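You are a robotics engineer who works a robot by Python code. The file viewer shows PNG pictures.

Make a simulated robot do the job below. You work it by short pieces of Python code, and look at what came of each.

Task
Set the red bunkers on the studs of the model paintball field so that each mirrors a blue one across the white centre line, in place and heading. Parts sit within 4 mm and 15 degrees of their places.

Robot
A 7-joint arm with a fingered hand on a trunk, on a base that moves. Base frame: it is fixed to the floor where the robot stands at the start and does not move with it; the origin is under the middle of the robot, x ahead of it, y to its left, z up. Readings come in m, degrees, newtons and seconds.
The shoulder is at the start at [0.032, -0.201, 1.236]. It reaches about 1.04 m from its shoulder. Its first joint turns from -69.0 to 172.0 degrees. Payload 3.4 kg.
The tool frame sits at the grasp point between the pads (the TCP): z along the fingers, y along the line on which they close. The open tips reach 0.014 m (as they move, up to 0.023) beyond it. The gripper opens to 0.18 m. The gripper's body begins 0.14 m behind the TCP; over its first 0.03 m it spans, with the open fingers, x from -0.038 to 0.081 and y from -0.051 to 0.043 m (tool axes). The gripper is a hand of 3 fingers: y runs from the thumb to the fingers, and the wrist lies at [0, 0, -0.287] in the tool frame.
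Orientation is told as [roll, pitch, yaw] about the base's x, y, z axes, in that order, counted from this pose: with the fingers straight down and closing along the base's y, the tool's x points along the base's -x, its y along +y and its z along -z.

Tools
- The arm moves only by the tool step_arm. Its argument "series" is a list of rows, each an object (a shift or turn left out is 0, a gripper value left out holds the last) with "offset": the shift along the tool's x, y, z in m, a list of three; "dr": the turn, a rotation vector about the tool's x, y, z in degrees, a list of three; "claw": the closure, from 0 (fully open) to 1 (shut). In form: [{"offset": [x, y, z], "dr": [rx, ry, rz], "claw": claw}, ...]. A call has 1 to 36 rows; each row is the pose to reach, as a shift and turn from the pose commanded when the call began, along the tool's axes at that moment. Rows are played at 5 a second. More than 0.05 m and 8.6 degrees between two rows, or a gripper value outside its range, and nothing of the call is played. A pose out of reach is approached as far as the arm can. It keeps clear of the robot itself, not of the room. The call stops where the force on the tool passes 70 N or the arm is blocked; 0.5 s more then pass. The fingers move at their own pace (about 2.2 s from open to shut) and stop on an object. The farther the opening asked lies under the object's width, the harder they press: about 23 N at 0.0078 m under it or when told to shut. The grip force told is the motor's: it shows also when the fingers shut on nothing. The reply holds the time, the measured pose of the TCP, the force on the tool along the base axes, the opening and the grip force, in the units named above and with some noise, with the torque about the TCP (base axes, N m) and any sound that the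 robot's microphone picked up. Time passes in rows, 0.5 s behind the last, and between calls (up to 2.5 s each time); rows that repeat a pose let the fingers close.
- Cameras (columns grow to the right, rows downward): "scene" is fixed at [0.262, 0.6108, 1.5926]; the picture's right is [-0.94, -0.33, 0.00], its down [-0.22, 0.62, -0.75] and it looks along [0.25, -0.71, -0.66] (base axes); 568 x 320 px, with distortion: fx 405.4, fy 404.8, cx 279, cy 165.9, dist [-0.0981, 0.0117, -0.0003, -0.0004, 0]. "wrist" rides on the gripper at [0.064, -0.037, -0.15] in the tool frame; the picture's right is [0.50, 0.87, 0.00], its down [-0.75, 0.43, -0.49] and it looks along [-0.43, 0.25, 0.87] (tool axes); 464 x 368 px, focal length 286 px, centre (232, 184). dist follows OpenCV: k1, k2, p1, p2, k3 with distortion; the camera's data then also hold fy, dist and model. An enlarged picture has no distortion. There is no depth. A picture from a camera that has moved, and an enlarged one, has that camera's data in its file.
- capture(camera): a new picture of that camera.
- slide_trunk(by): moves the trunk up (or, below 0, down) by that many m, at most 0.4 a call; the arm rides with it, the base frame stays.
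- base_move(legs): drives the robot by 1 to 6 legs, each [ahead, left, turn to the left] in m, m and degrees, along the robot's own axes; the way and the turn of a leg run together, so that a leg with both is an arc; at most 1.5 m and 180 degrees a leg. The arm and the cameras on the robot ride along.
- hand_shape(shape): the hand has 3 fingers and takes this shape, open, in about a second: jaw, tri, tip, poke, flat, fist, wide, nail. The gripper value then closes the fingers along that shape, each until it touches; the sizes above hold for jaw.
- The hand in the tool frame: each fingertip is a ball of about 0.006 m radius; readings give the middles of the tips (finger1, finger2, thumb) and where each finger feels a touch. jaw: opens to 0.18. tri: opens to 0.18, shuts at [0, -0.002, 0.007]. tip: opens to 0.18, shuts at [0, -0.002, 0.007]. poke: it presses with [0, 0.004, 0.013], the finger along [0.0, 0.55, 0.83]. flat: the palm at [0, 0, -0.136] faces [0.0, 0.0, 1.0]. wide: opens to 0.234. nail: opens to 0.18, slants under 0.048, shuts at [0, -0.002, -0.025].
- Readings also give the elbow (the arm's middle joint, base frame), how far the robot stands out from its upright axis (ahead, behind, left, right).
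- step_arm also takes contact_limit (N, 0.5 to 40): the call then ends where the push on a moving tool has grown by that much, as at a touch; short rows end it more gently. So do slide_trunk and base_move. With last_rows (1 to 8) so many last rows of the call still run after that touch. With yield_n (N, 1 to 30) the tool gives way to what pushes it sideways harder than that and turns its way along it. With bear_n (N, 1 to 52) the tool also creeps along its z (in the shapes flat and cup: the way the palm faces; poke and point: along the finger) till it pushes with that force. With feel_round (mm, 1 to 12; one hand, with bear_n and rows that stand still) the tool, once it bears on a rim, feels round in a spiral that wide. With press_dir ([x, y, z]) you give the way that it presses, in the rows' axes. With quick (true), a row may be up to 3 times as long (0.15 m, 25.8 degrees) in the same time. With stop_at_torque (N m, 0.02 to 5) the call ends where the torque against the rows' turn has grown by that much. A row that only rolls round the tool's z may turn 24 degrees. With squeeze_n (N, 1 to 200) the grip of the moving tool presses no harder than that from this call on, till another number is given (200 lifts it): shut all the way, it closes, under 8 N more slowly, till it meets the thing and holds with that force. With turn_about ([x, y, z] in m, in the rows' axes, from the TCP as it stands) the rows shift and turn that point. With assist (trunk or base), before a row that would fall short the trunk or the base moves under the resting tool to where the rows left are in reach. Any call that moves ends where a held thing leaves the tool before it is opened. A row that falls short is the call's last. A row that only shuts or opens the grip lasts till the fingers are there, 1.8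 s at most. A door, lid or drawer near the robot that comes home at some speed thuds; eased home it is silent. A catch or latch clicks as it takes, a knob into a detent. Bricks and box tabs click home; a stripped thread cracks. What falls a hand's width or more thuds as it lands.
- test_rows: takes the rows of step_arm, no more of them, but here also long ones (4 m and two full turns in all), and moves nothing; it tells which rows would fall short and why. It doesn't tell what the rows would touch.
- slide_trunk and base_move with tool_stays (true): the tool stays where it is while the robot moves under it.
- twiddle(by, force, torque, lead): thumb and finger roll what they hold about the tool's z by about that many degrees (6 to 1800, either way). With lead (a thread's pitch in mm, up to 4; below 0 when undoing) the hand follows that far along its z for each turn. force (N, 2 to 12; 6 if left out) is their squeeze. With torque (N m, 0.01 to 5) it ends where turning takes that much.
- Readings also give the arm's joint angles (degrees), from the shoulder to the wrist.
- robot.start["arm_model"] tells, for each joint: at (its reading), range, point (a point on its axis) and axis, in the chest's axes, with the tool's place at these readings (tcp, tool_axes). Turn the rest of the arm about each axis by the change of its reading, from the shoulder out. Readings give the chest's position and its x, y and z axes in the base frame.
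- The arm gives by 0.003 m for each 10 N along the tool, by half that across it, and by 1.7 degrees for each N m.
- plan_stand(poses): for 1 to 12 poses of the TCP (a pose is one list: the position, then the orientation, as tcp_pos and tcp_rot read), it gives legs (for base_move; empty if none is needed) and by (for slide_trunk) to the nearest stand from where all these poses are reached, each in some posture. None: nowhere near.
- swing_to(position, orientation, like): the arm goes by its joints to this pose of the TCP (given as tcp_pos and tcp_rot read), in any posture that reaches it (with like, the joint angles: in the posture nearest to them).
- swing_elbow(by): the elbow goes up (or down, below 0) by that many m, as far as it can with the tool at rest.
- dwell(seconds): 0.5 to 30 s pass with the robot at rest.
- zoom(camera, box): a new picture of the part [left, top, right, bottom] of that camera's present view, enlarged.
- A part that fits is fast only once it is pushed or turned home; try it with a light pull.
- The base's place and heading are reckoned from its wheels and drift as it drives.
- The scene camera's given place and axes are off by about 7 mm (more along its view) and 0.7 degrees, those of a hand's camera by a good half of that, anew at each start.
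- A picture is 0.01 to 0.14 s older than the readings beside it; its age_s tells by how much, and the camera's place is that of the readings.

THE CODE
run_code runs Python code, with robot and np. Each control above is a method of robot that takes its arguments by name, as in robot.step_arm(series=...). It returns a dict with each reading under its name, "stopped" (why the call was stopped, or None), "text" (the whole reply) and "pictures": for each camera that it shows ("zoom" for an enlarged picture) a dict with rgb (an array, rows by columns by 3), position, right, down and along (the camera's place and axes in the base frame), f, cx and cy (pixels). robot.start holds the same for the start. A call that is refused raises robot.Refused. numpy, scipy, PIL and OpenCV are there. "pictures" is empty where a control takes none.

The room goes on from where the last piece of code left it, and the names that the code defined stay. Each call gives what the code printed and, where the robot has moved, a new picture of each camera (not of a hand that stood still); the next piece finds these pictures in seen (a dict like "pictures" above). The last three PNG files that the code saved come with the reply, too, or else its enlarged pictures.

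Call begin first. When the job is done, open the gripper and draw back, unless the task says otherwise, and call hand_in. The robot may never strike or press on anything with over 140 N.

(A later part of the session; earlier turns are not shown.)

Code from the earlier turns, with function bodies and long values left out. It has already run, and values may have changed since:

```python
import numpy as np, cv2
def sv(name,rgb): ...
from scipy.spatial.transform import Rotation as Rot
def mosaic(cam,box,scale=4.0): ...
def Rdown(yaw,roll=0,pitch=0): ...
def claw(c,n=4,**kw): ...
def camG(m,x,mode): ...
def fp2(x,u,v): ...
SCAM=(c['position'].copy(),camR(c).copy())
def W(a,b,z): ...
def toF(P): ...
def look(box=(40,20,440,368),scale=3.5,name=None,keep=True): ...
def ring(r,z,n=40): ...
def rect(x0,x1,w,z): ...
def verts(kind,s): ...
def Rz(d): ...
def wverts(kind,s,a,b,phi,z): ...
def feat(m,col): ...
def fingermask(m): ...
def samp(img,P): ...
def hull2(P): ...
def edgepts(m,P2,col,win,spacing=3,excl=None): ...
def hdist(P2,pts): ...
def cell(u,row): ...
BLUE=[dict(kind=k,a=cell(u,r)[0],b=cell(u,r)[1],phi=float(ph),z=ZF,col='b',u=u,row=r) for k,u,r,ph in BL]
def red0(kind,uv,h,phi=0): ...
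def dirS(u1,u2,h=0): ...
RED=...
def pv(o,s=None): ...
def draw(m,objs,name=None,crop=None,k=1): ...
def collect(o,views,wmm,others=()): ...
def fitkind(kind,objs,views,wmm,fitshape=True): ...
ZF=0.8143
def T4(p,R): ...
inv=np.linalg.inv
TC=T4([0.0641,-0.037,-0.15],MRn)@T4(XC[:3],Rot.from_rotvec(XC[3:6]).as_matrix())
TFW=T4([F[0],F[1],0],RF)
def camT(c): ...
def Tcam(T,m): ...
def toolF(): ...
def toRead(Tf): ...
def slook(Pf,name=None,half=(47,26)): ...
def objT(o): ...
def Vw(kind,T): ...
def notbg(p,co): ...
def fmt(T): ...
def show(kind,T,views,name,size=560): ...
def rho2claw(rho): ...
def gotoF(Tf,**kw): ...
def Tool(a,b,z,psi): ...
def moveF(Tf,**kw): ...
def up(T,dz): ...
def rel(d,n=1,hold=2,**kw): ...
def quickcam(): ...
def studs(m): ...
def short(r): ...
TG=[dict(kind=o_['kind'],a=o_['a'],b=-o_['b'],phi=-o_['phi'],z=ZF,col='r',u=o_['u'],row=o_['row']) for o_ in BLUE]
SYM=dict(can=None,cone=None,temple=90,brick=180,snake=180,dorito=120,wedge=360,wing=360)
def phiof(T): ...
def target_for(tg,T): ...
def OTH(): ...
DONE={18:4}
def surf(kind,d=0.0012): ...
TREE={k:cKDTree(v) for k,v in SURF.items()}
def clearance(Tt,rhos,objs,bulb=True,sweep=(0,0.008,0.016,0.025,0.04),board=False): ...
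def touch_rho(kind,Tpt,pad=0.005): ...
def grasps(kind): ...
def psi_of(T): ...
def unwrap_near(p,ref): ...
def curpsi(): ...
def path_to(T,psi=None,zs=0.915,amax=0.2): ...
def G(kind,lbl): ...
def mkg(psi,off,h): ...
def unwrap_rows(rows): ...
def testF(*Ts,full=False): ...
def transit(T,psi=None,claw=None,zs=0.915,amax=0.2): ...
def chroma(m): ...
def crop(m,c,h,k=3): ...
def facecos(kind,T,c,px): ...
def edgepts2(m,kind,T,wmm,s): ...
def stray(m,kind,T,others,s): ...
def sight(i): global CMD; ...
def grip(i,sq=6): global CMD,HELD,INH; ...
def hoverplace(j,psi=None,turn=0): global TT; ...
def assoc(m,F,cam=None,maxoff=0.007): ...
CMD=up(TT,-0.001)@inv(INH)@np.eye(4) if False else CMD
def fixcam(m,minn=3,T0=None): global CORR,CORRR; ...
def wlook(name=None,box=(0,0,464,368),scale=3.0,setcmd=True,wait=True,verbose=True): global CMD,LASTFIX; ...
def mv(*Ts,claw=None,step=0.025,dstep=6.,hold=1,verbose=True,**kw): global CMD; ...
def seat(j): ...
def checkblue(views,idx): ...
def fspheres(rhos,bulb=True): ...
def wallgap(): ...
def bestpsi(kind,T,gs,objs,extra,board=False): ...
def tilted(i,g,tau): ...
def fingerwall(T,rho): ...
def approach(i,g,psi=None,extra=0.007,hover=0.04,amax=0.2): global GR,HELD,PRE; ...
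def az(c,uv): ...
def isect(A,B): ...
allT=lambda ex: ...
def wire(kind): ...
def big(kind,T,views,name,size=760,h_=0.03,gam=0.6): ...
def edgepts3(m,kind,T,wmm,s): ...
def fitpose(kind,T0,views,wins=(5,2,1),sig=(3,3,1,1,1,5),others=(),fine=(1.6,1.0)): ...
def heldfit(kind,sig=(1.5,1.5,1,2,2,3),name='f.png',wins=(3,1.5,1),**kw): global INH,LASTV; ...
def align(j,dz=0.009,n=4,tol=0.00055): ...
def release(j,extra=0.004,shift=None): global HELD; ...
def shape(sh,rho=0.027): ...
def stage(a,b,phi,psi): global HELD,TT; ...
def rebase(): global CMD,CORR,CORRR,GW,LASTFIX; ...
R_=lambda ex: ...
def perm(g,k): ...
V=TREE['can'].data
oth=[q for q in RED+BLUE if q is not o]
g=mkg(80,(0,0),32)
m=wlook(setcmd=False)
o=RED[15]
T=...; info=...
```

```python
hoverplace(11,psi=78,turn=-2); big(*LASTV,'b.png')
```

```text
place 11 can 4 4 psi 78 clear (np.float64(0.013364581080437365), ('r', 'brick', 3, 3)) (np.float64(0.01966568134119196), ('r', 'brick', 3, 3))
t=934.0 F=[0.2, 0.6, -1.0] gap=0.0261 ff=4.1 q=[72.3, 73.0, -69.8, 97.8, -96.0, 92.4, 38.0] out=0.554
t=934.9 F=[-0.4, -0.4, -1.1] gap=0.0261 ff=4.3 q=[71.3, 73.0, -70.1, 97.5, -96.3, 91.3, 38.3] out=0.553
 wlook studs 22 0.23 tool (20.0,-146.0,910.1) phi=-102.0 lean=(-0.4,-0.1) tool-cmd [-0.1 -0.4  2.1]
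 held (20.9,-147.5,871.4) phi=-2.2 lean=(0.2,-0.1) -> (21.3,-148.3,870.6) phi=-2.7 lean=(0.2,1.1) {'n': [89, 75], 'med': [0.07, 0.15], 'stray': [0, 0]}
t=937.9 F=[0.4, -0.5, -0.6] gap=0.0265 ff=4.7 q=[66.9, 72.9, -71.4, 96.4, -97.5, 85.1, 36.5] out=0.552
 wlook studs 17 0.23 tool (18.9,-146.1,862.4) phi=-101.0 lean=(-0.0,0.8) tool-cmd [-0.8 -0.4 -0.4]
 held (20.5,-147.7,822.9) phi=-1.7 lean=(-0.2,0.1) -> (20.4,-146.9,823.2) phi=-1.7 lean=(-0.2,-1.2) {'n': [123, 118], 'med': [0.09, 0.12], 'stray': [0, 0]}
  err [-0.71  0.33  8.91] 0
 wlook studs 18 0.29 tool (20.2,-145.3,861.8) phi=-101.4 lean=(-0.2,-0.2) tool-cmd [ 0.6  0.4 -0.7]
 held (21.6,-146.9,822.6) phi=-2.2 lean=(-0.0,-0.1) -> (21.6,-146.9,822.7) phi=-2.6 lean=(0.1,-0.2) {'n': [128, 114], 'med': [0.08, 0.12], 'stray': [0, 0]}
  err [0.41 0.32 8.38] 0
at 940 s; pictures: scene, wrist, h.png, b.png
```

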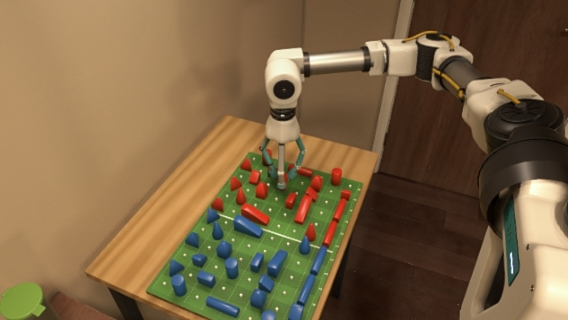

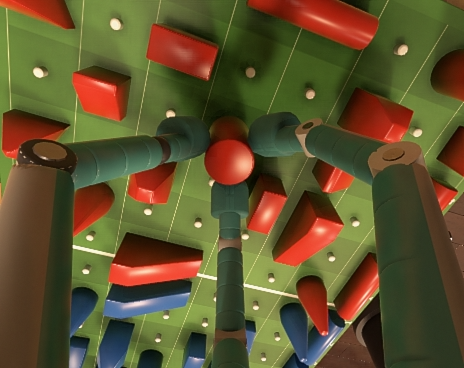

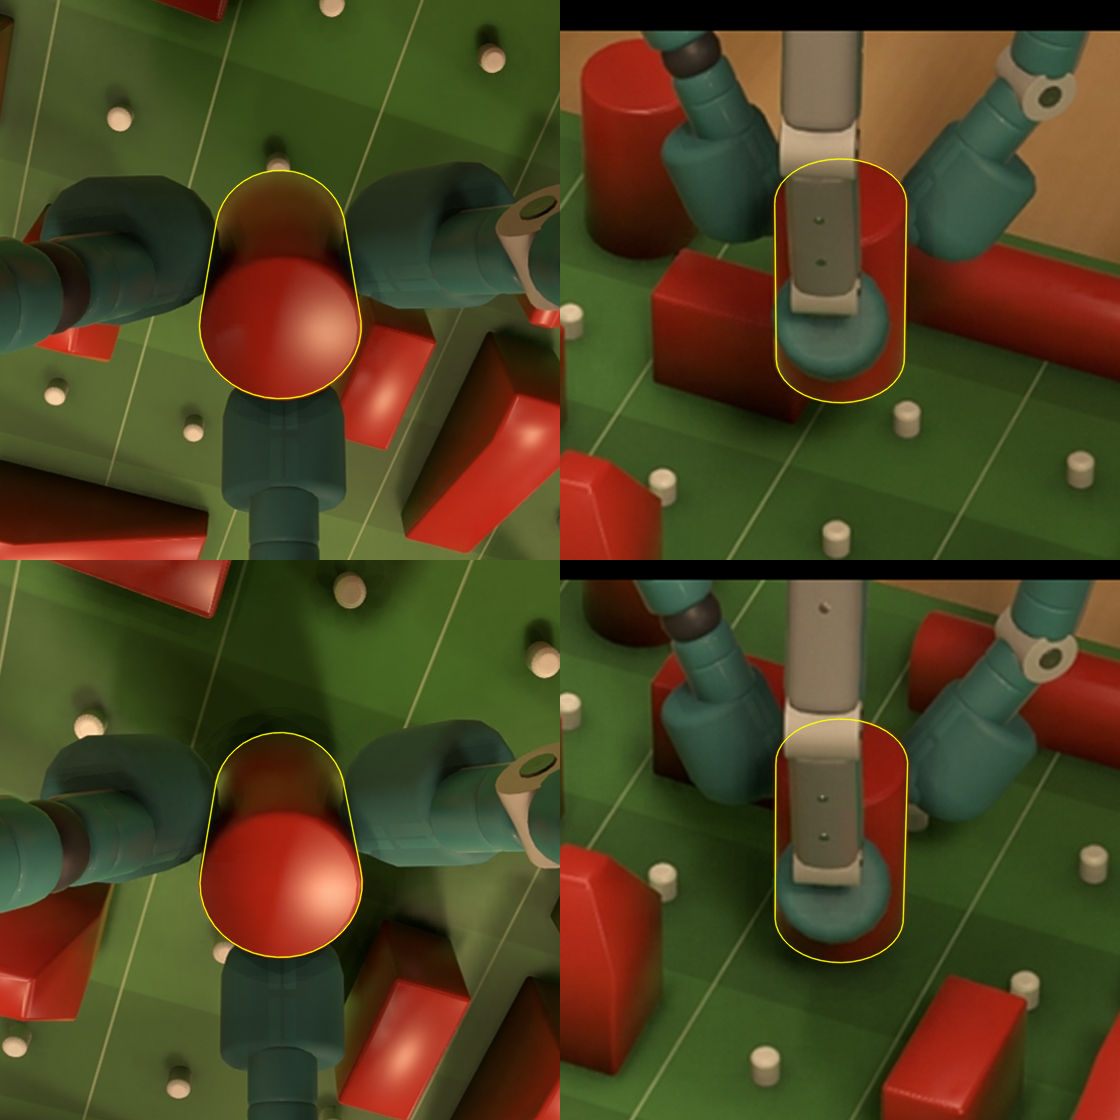

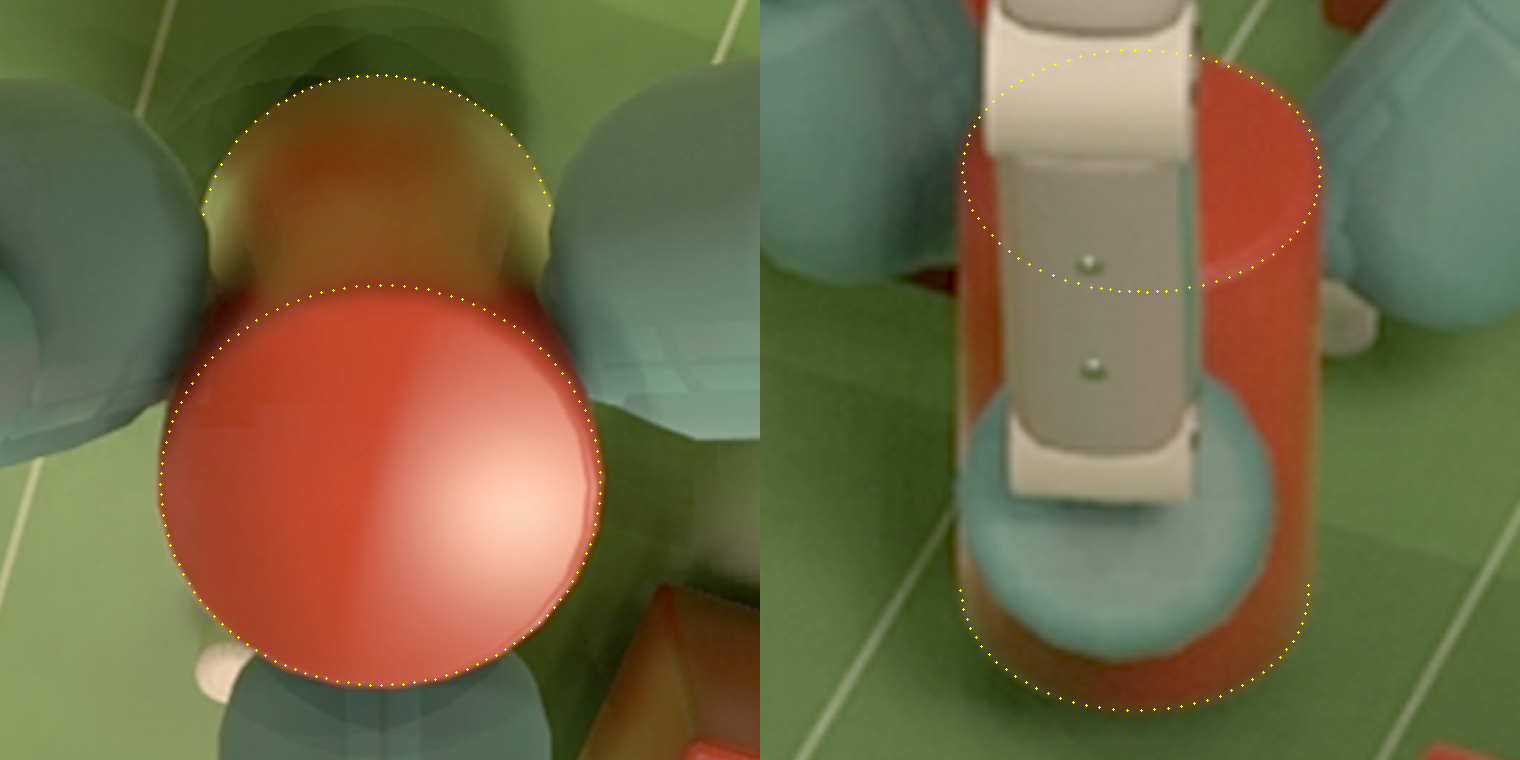

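```python
if seat(11): release(11,extra=0.005)
```

```text
t=942.8 F=[-0.8, -0.5, 1.6] gap=0.0274 ff=4.5 q=[66.3, 72.0, -71.9, 96.0, -99.0, 84.7, 37.6] out=0.554
 wlook studs 15 0.22 tool (20.5,-145.6,852.8) phi=-101.4 lean=(-0.1,-0.2) tool-cmd [ 0.3 -0.3  1.3]
 held (21.9,-147.2,813.6) phi=-2.6 lean=(0.0,-0.3) -> (21.7,-147.5,814.2) phi=-3.1 lean=(0.2,0.4) {'n': [129, 124], 'med': [0.09, 0.09], 'stray': [0, 0]}
  seat err [ 0.54 -0.26 -0.12] t=943.4 F=[-0.23, -0.14, 1.34] gap=0.0275 ff=4.3 q=[66.3, 72.0, -71.9, 96.0, -99.0, 84.7, 37.6] out=0.554
t=945.1 F=[-0.15, 0.25, 0.46] gap=0.0397 ff=0.0 q=[66.2, 72.0, -71.9, 96.1, -99.1, 84.6, 37.7] out=0.556 [[0.0233, 0.0132, 0.0067], [-0.0223, 0.0125, 0.0072], [0.0006, -0.0261, 0.0068]] []
t=948.2 F=[0.4, 0.7, -0.3] gap=0.0397 ff=0.0 q=[74.1, 73.2, -71.1, 97.9, -95.5, 92.6, 38.1] out=0.557
 wlook studs 25 0.21 tool (20.8,-145.2,924.1) phi=-101.4 lean=(-0.1,-0.2) tool-cmd [ 0.4  0.5 -0.6]
PLACED 11 can (21.9,-147.4,814.1) phi=-3.4 lean=(-0.4,0.3) err [ 0.73 -0.2  -0.25] want phi -2 {'n': [161, 148], 'med': [0.09, 0.06], 'stray': [0, 0]}
at 949 s; pictures: scene, wrist, p.png, r.png
```

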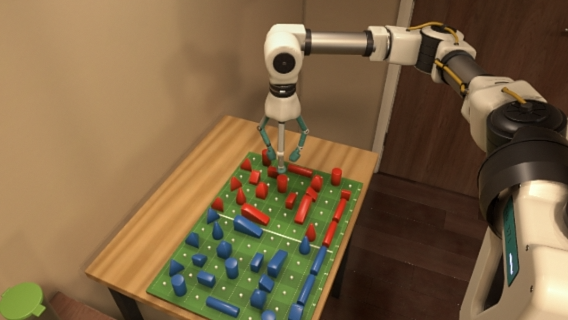

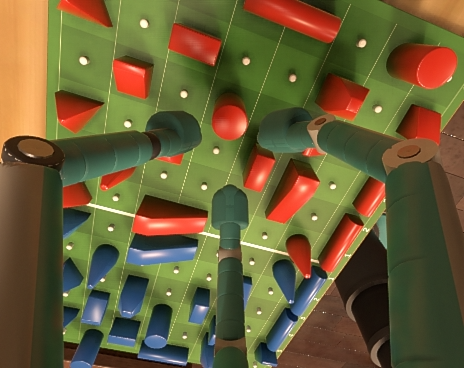

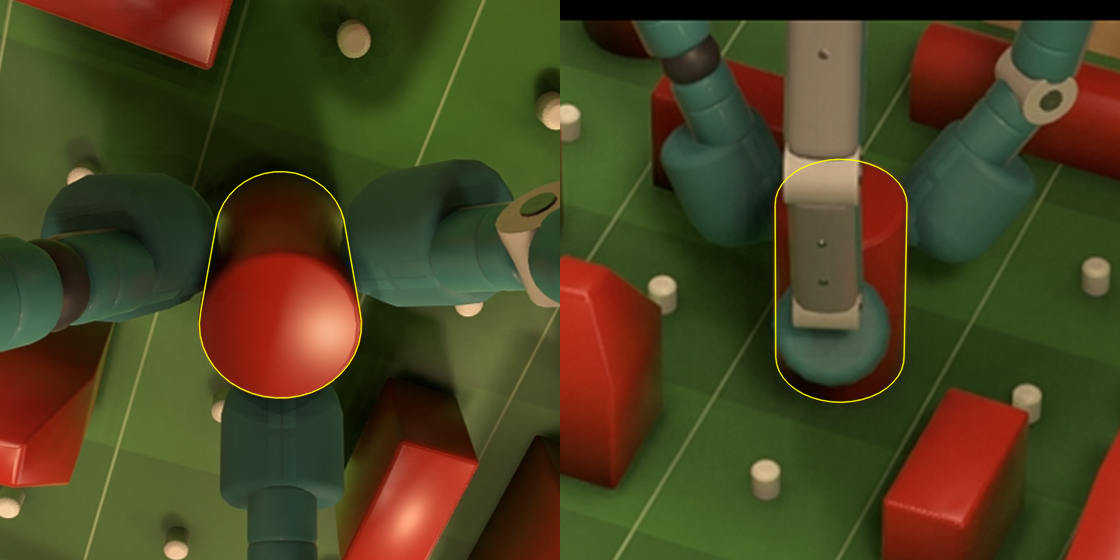

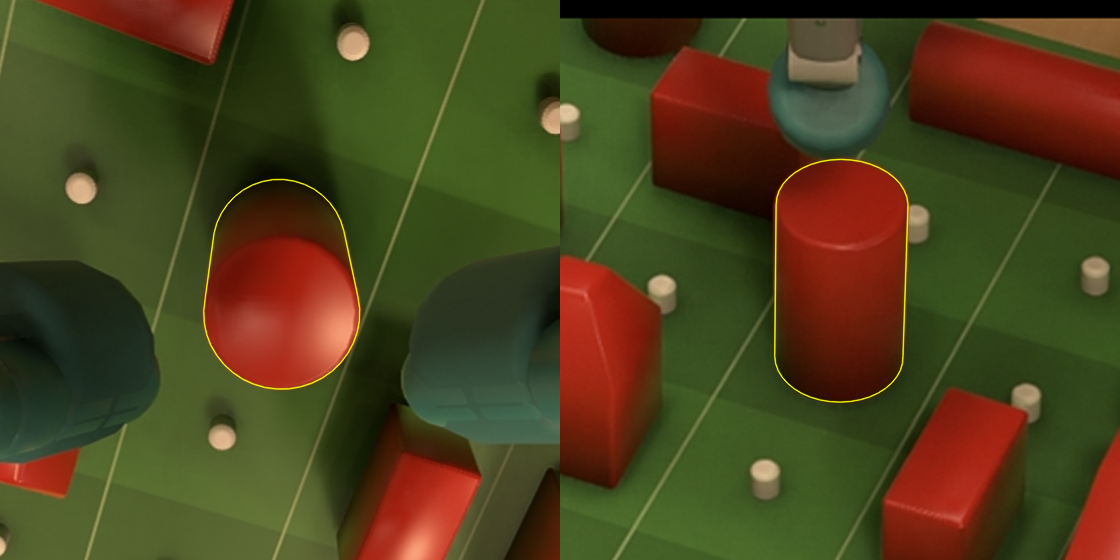

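```python
mv(up(CMD,0.05),step=0.02); r=claw(0,12); print(short(r))
for j in range(20):
    b=BLUE[j]; r_=RED[DONE[j]]
    print(j,b['kind'],r_['kind'],'blue',round(b['a']*1000,1),round(b['b']*1000,1),round(b['phi'],1),'red',round(r_['a']*1000,1),round(r_['b']*1000,1),round(r_['phi'],1),SYM[b['kind']])
```

```text
t=949.9 F=[0.2, -0.6, -0.1] gap=0.0397 ff=0.0 q=[77.8, 72.9, -68.3, 97.9, -93.6, 98.8, 38.2] out=0.557
t=953.8 F=[0.0, -0.06, 0.05] gap=0.1796 ff=0.1 q=[77.9, 72.9, -68.3, 97.9, -93.6, 98.9, 38.2] out=0.582
0 dorito dorito blue 147.0 21.0 90.0 red 147.5 -21.1 29.9 120
1 wing wing blue 42.0 21.0 180.0 red 42.7 -21.8 179.9 360
2 cone cone blue -105.0 21.0 0.0 red -104.3 -21.0 80.1 None
3 snake snake blue -147.0 42.0 90.0 red -147.2 -41.7 91.0 180
4 cone cone blue 105.0 63.0 0.0 red 105.1 -63.3 -1.4 None
5 wing wing blue -63.0 84.0 -90.0 red -62.5 -84.6 90.0 360
6 dorito dorito blue 147.0 105.0 -90.0 red 147.1 -105.7 90.8 120
7 temple temple blue 63.0 105.0 0.0 red 63.5 -105.7 -89.0 90
8 brick brick blue -21.0 105.0 90.0 red -21.1 -104.8 88.9 180
9 snake snake blue -147.0 126.0 90.0 red -147.0 -126.0 90 180
10 wedge wedge blue 105.0 147.0 -90.0 red 104.6 -148.0 90.7 360
11 can can blue 21.0 147.0 0.0 red 21.9 -147.4 -3.4 None
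12 wedge wedge blue -63.0 147.0 180.0 red -63.1 -147.9 -178.1 360
13 dorito dorito blue 147.0 189.0 90.0 red 147.3 -190.3 29.1 120
14 brick brick blue 63.0 189.0 0.0 red 62.5 -189.1 178.9 180
15 temple temple blue -63.0 189.0 0.0 red -62.9 -189.8 179.6 90
16 wedge wedge blue -147.0 189.0 90.0 red -146.4 -189.9 -87.9 360
17 can can blue 105.0 231.0 0.0 red 105.3 -231.3 70.4 None
18 snake snake blue 0.0 231.0 0.0 red 0.2 -231.2 179.9 180
19 can can blue -105.0 231.0 0.0 red -105.1 -231.0 40.0 None
at 954 s; pictures: scene, wrist
```

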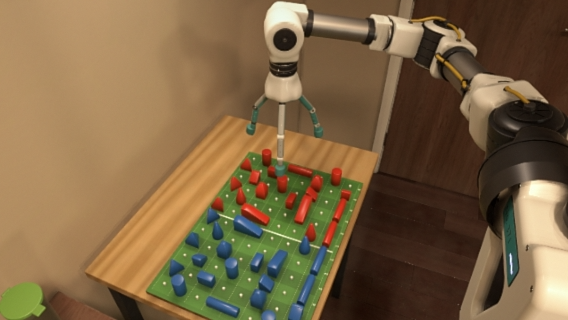

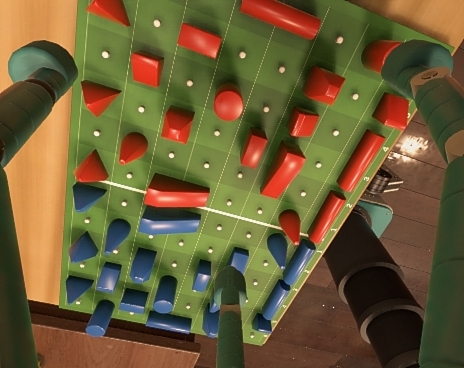

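```python
print(np.round(TC,3))
def camview(pos,tilt,psi=-30):
    R=Rot.from_euler('y',tilt,degrees=True).as_matrix()@Rdown(psi)
    return T4(np.array(pos)-R@TC[:3,3],R)
for pos,tilt in (((-0.10,0,1.23),12),((-0.12,0,1.23),10),((-0.15,0,1.22),5)):
    T=camview(pos,tilt); print(np.round(T[:3,3],3),np.round((T@TC)[:3,2],2),np.round((T@TC)[:3,0],3),testF(*path_to(T,-30,zs=1.0),T))
```

```text
[[ 0.501 -0.754 -0.425  0.061]
 [ 0.865  0.431  0.256 -0.036]
 [-0.01  -0.496  0.868 -0.149]
 [ 0.     0.     0.     1.   ]]
[-0.062  0.001  1.069] [ 0.3   0.01 -0.95] [0.001 1.    0.011] every row is in reach
[-0.077  0.001  1.071] [ 0.34  0.01 -0.94] [0.001 1.    0.011] every row is in reach
[-0.093  0.001  1.065] [ 0.42  0.01 -0.91] [-0.     1.     0.011] every row is in reach
at 954 s; pictures: scene, wrist
```

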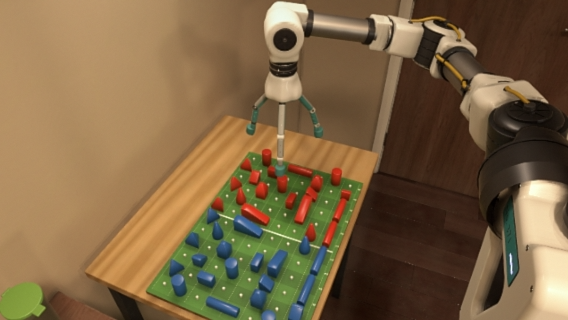

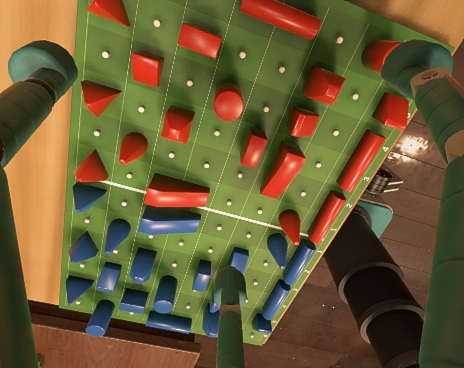

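```python
T=camview((-0.10,0,1.23),12)
r=mv(*path_to(T,-30,zs=1.0),T,step=0.03,dstep=7.)
M1=wlook()
def symview(m,name):
    c=m['cam']; Hm=camT(c); # reflect across b=0 plane through the camera
    Rf=inv(TFW)[:3,:3]@Hm[:3,:3]; print('camera at',np.round((inv(TFW)@Hm)[:3,3],4))
    K=np.array([[c['f'],0,c['cx']],[0,c['f'],c['cy']],[0,0,1]])
    Hh=K@Rf.T@np.diag([1,-1,1])@Rf@inv(K)
    im=m['rgb']; w=cv2.warpPerspective(im,Hh,im.shape[1::-1])
    f=w.astype(np.float32); blue=((f[...,2]>f[...,0]*1.25)&(f[...,2]>f[...,1]*1.08)).astype(np.uint8)
    blue=cv2.morphologyEx(blue,cv2.MORPH_OPEN,np.ones((3,3),np.uint8))
    cs,_=cv2.findContours(blue,cv2.RETR_EXTERNAL,cv2.CHAIN_APPROX_NONE)
    out=im.copy(); cv2.drawContours(out,[x for x in cs if cv2.contourArea(x)>200],-1,(255,255,0),1)
    sv(name,out)
symview(M1,'s1.png')
```

```text
t=958.5 F=[-0.13, 0.35, 0.0] gap=0.1796 ff=0.0 q=[97.1, 59.5, -84.2, 105.8, -75.0, 107.6, 172.0] out=0.565
 wlook studs 44 0.21 tool (-61.1,1.1,1068.7) phi=149.4 lean=(-12.3,-0.4) tool-cmd [ 1.   0.3 -0.8]
camera at [-0.0979  0.0014  1.2295]
at 959 s; pictures: scene, wrist, s1.png
```

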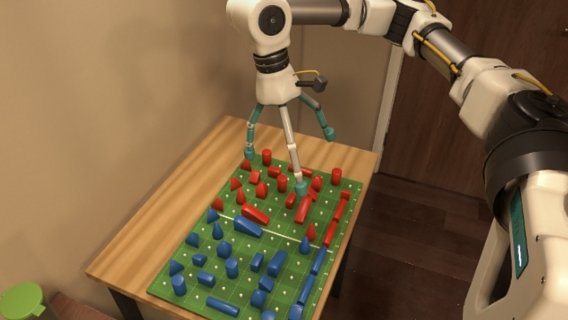

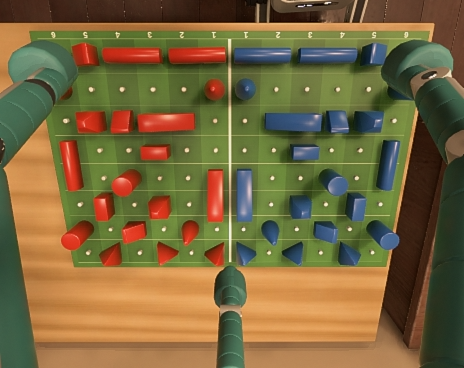

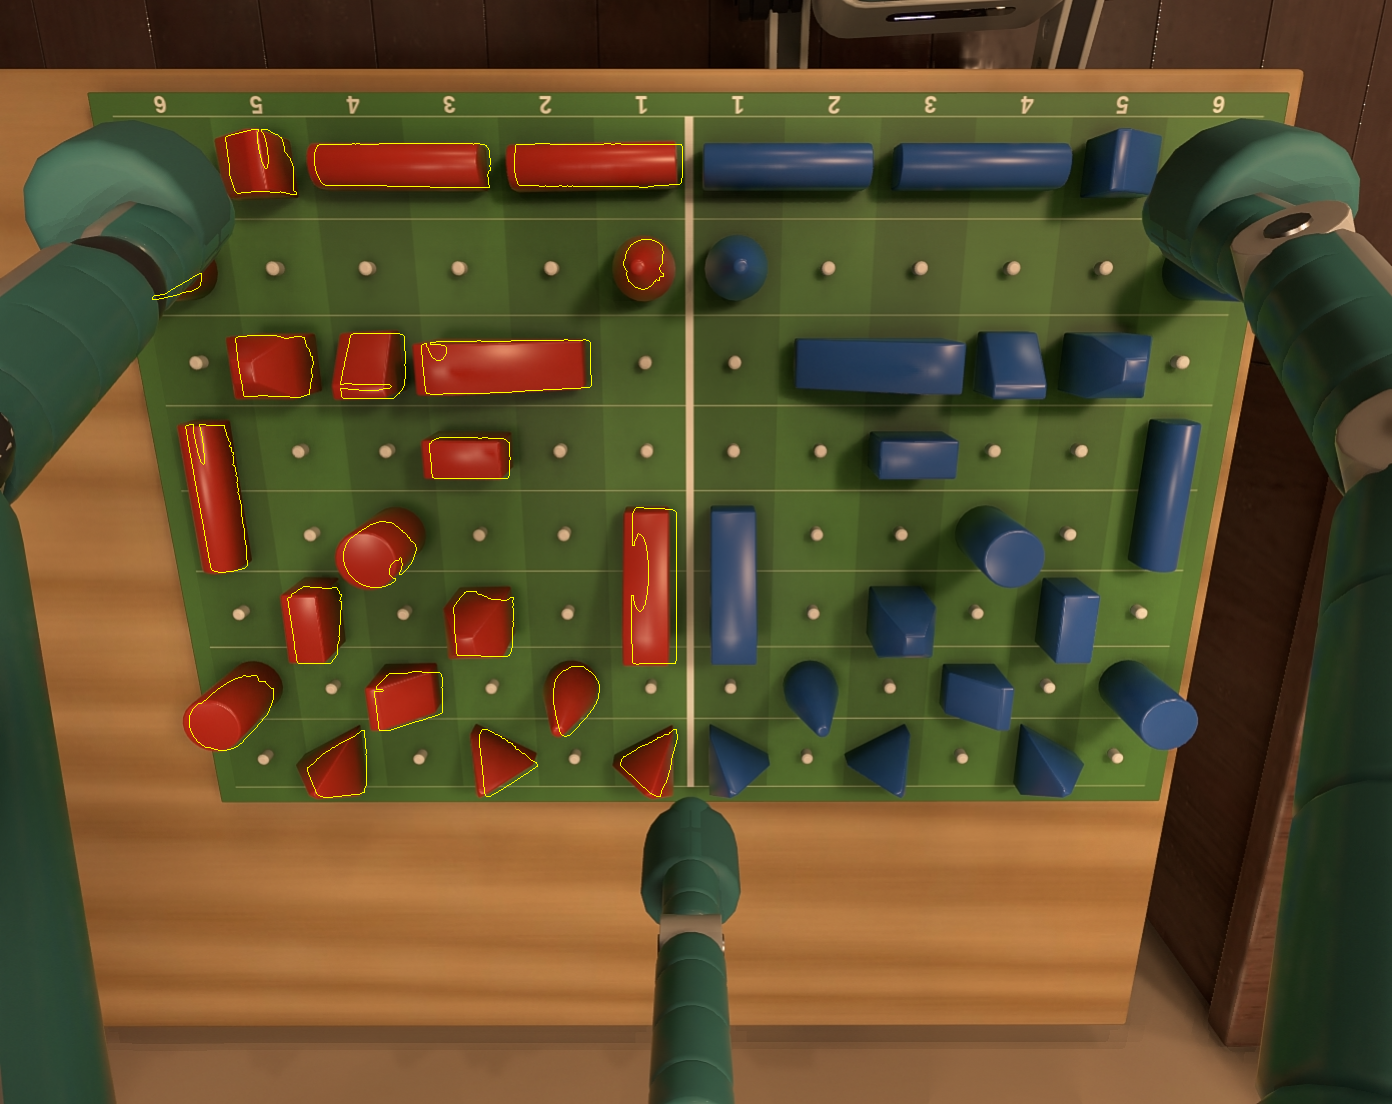

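```python
T=camview((-0.10,-0.12,1.16),10,psi=-10); t=testF(T); print(t)
r=mv(T,step=0.03,dstep=7.); M2=wlook()
T=Tool(0.06,-0.26,1.08,40); t=testF(*path_to(T,40,zs=1.05),T); print(t); assert 'every' in t
r=mv(*path_to(T,40,zs=1.05),T,step=0.03,dstep=7.); M3=wlook()
for j in range(20):
    i=DONE[j]; o=RED[i]; s=slook(objT(o)[:3,3]); oth=[q for q in RED if q is not o]
    T,info=fitpose(o['kind'],objT(o),[M1,M2,s],sig=(2,2,1.5,1,1,4),wins=(3,1.5),others=oth)
    b=BLUE[j]; sy=SYM[o['kind']]
    da=None if sy is None else round((phiof(T)+b['phi']+sy/2)%sy-sy/2,1)
    print(j,o['kind'],'off mirror mm',np.round([(T[0,3]-b['a'])*1000,(T[1,3]+b['b'])*1000,(T[2,3]-ZF)*1000],1),'deg',da,info['n'])
S=mosaic('scene',[140,135,375,320],5); S['cam']=Tcam(T4(*SCAM),S); sv('final.png',S['rgb']); draw(S,BLUE+RED,'x.png'); draw(M2,BLUE+RED,'y.png');
```

```text
every row is in reach
t=960.3 F=[-0.7, 0.3, 0.1] gap=0.1796 ff=0.0 q=[90.1, 73.2, -84.3, 106.5, -83.3, 102.0, 137.2] out=0.532
 wlook studs 38 0.23 tool (-61.2,-95.0,1002.2) phi=169.7 lean=(-9.7,0.1) tool-cmd [-0.2  0.1  0.5]
every row is in reach
t=963.6 F=[0.17, -0.76, -0.03] gap=0.1796 ff=0.0 q=[94.9, 72.5, -76.2, 76.2, -93.3, 106.7, 56.1] out=0.582
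 wlook studs 33 0.17 tool (60.1,-260.2,1079.9) phi=-139.9 lean=(0.1,0.2) tool-cmd [ 0.1 -0.2 -0.1]
0 dorito off mirror mm [ 1.2 -1.1 -1.6] deg -3.3 [109, 19, 57]
1 wing off mirror mm [ 0.8 -1.2 -0.4] deg -0.5 [199, 120, 193]
2 cone off mirror mm [ 0.6 -0.5 -0.8] deg None [12, 0, 77]
3 snake off mirror mm [-0.1  0.1 -1.4] deg 1.0 [154, 110, 101]
4 cone off mirror mm [ 0.8 -0.5 -0.3] deg None [58, 64, 77]
5 wing off mirror mm [ 0.4 -0.7 -0.2] deg -0.1 [148, 162, 146]
6 dorito off mirror mm [ 0.8 -0.7 -0.6] deg 2.2 [148, 103, 101]
7 temple off mirror mm [ 0.6 -0.7 -0.2] deg 1.1 [37, 137, 125]
8 brick off mirror mm [-0.2  0.  -0.1] deg -0.3 [80, 104, 108]
9 snake off mirror mm [ 0.2  0.  -0.8] deg -0.1 [133, 157, 93]
10 wedge off mirror mm [-0.2 -0.9 -0.5] deg 0.9 [154, 146, 133]
11 can off mirror mm [ 0.6 -0.4 -0.1] deg None [84, 80, 82]
12 wedge off mirror mm [ 0.  -1.  -0.4] deg 2.4 [123, 91, 63]
13 dorito off mirror mm [-0.4 -1.1  0.3] deg -3.1 [80, 79, 109]
14 brick off mirror mm [-0.4 -0.3 -0.2] deg -1.4 [96, 85, 137]
15 temple off mirror mm [ 0.4 -0.7 -0.4] deg -0.1 [112, 30, 62]
16 wedge off mirror mm [ 0.7 -0.9 -1.1] deg 2.3 [85, 19, 47]
17 can off mirror mm [ 0.3 -0.1  0.1] deg None [99, 103, 112]
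18 snake off mirror mm [ 0.2 -0.6 -0.2] deg -0.0 [236, 128, 231]
19 can off mirror mm [-0.1  0.  -0. ] deg None [0, 93, 140]
at 964 s; pictures: scene, wrist, final.png, x.png, y.png
```

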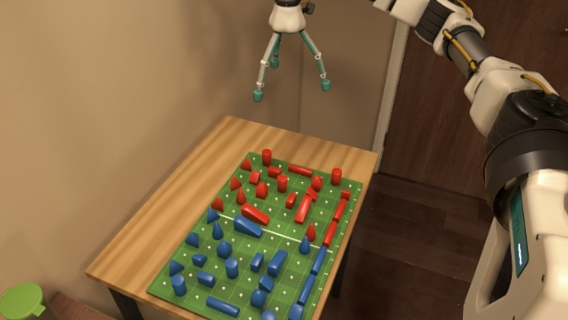

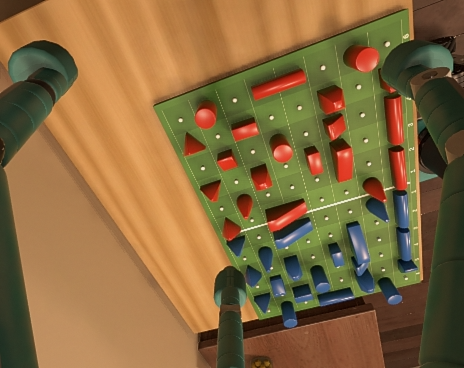

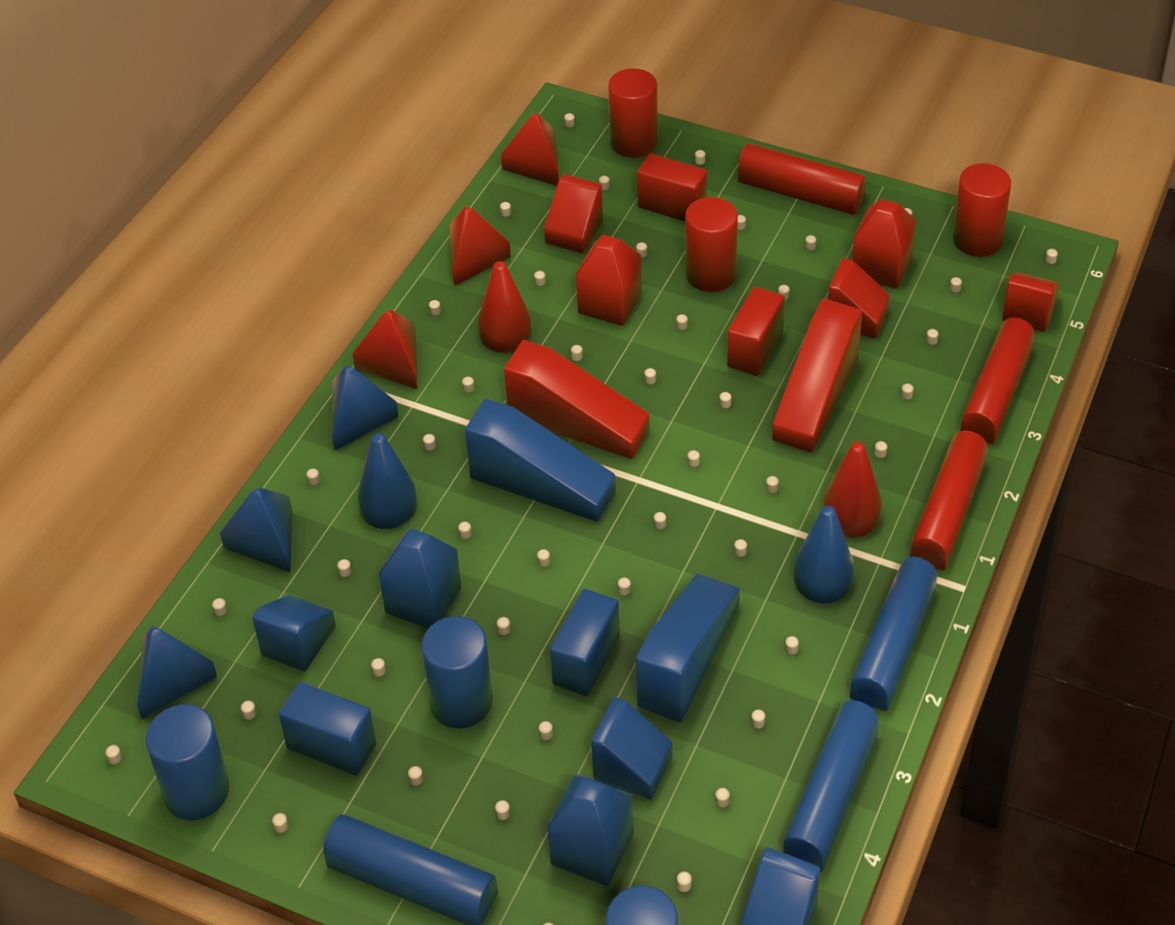

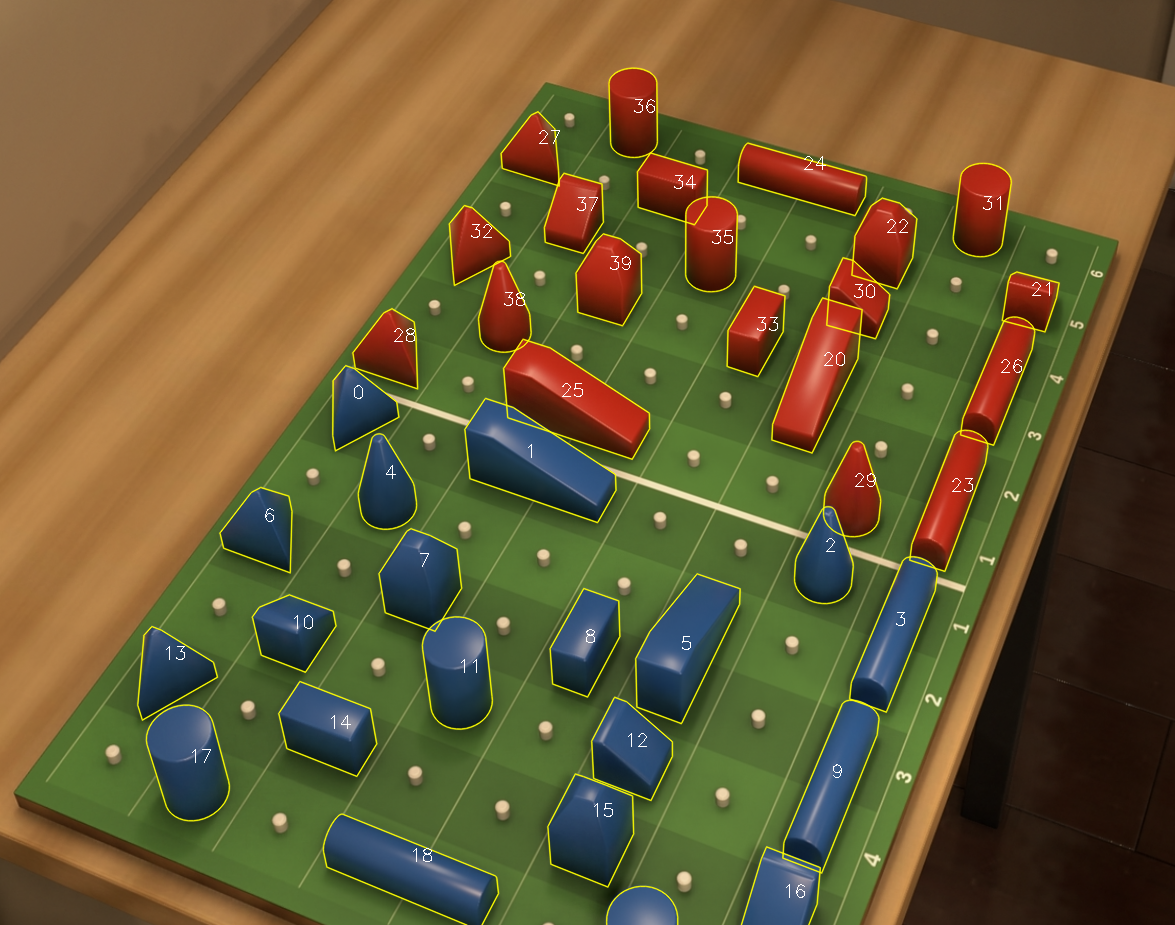

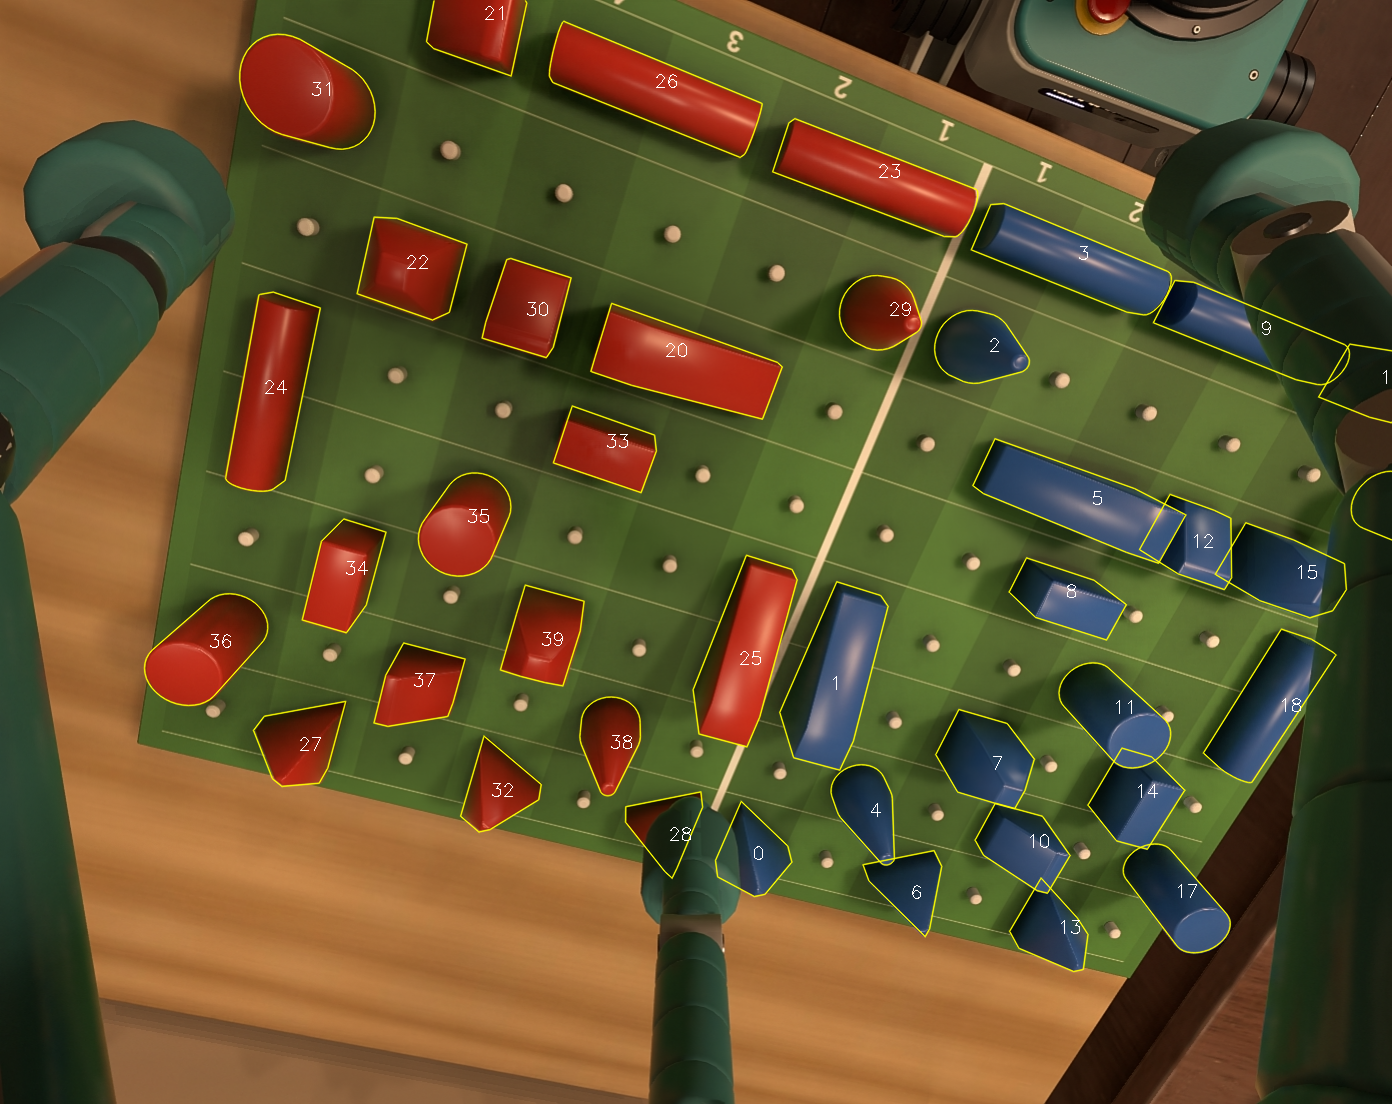

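Request:
hand_in()

```text
Handed in.
```

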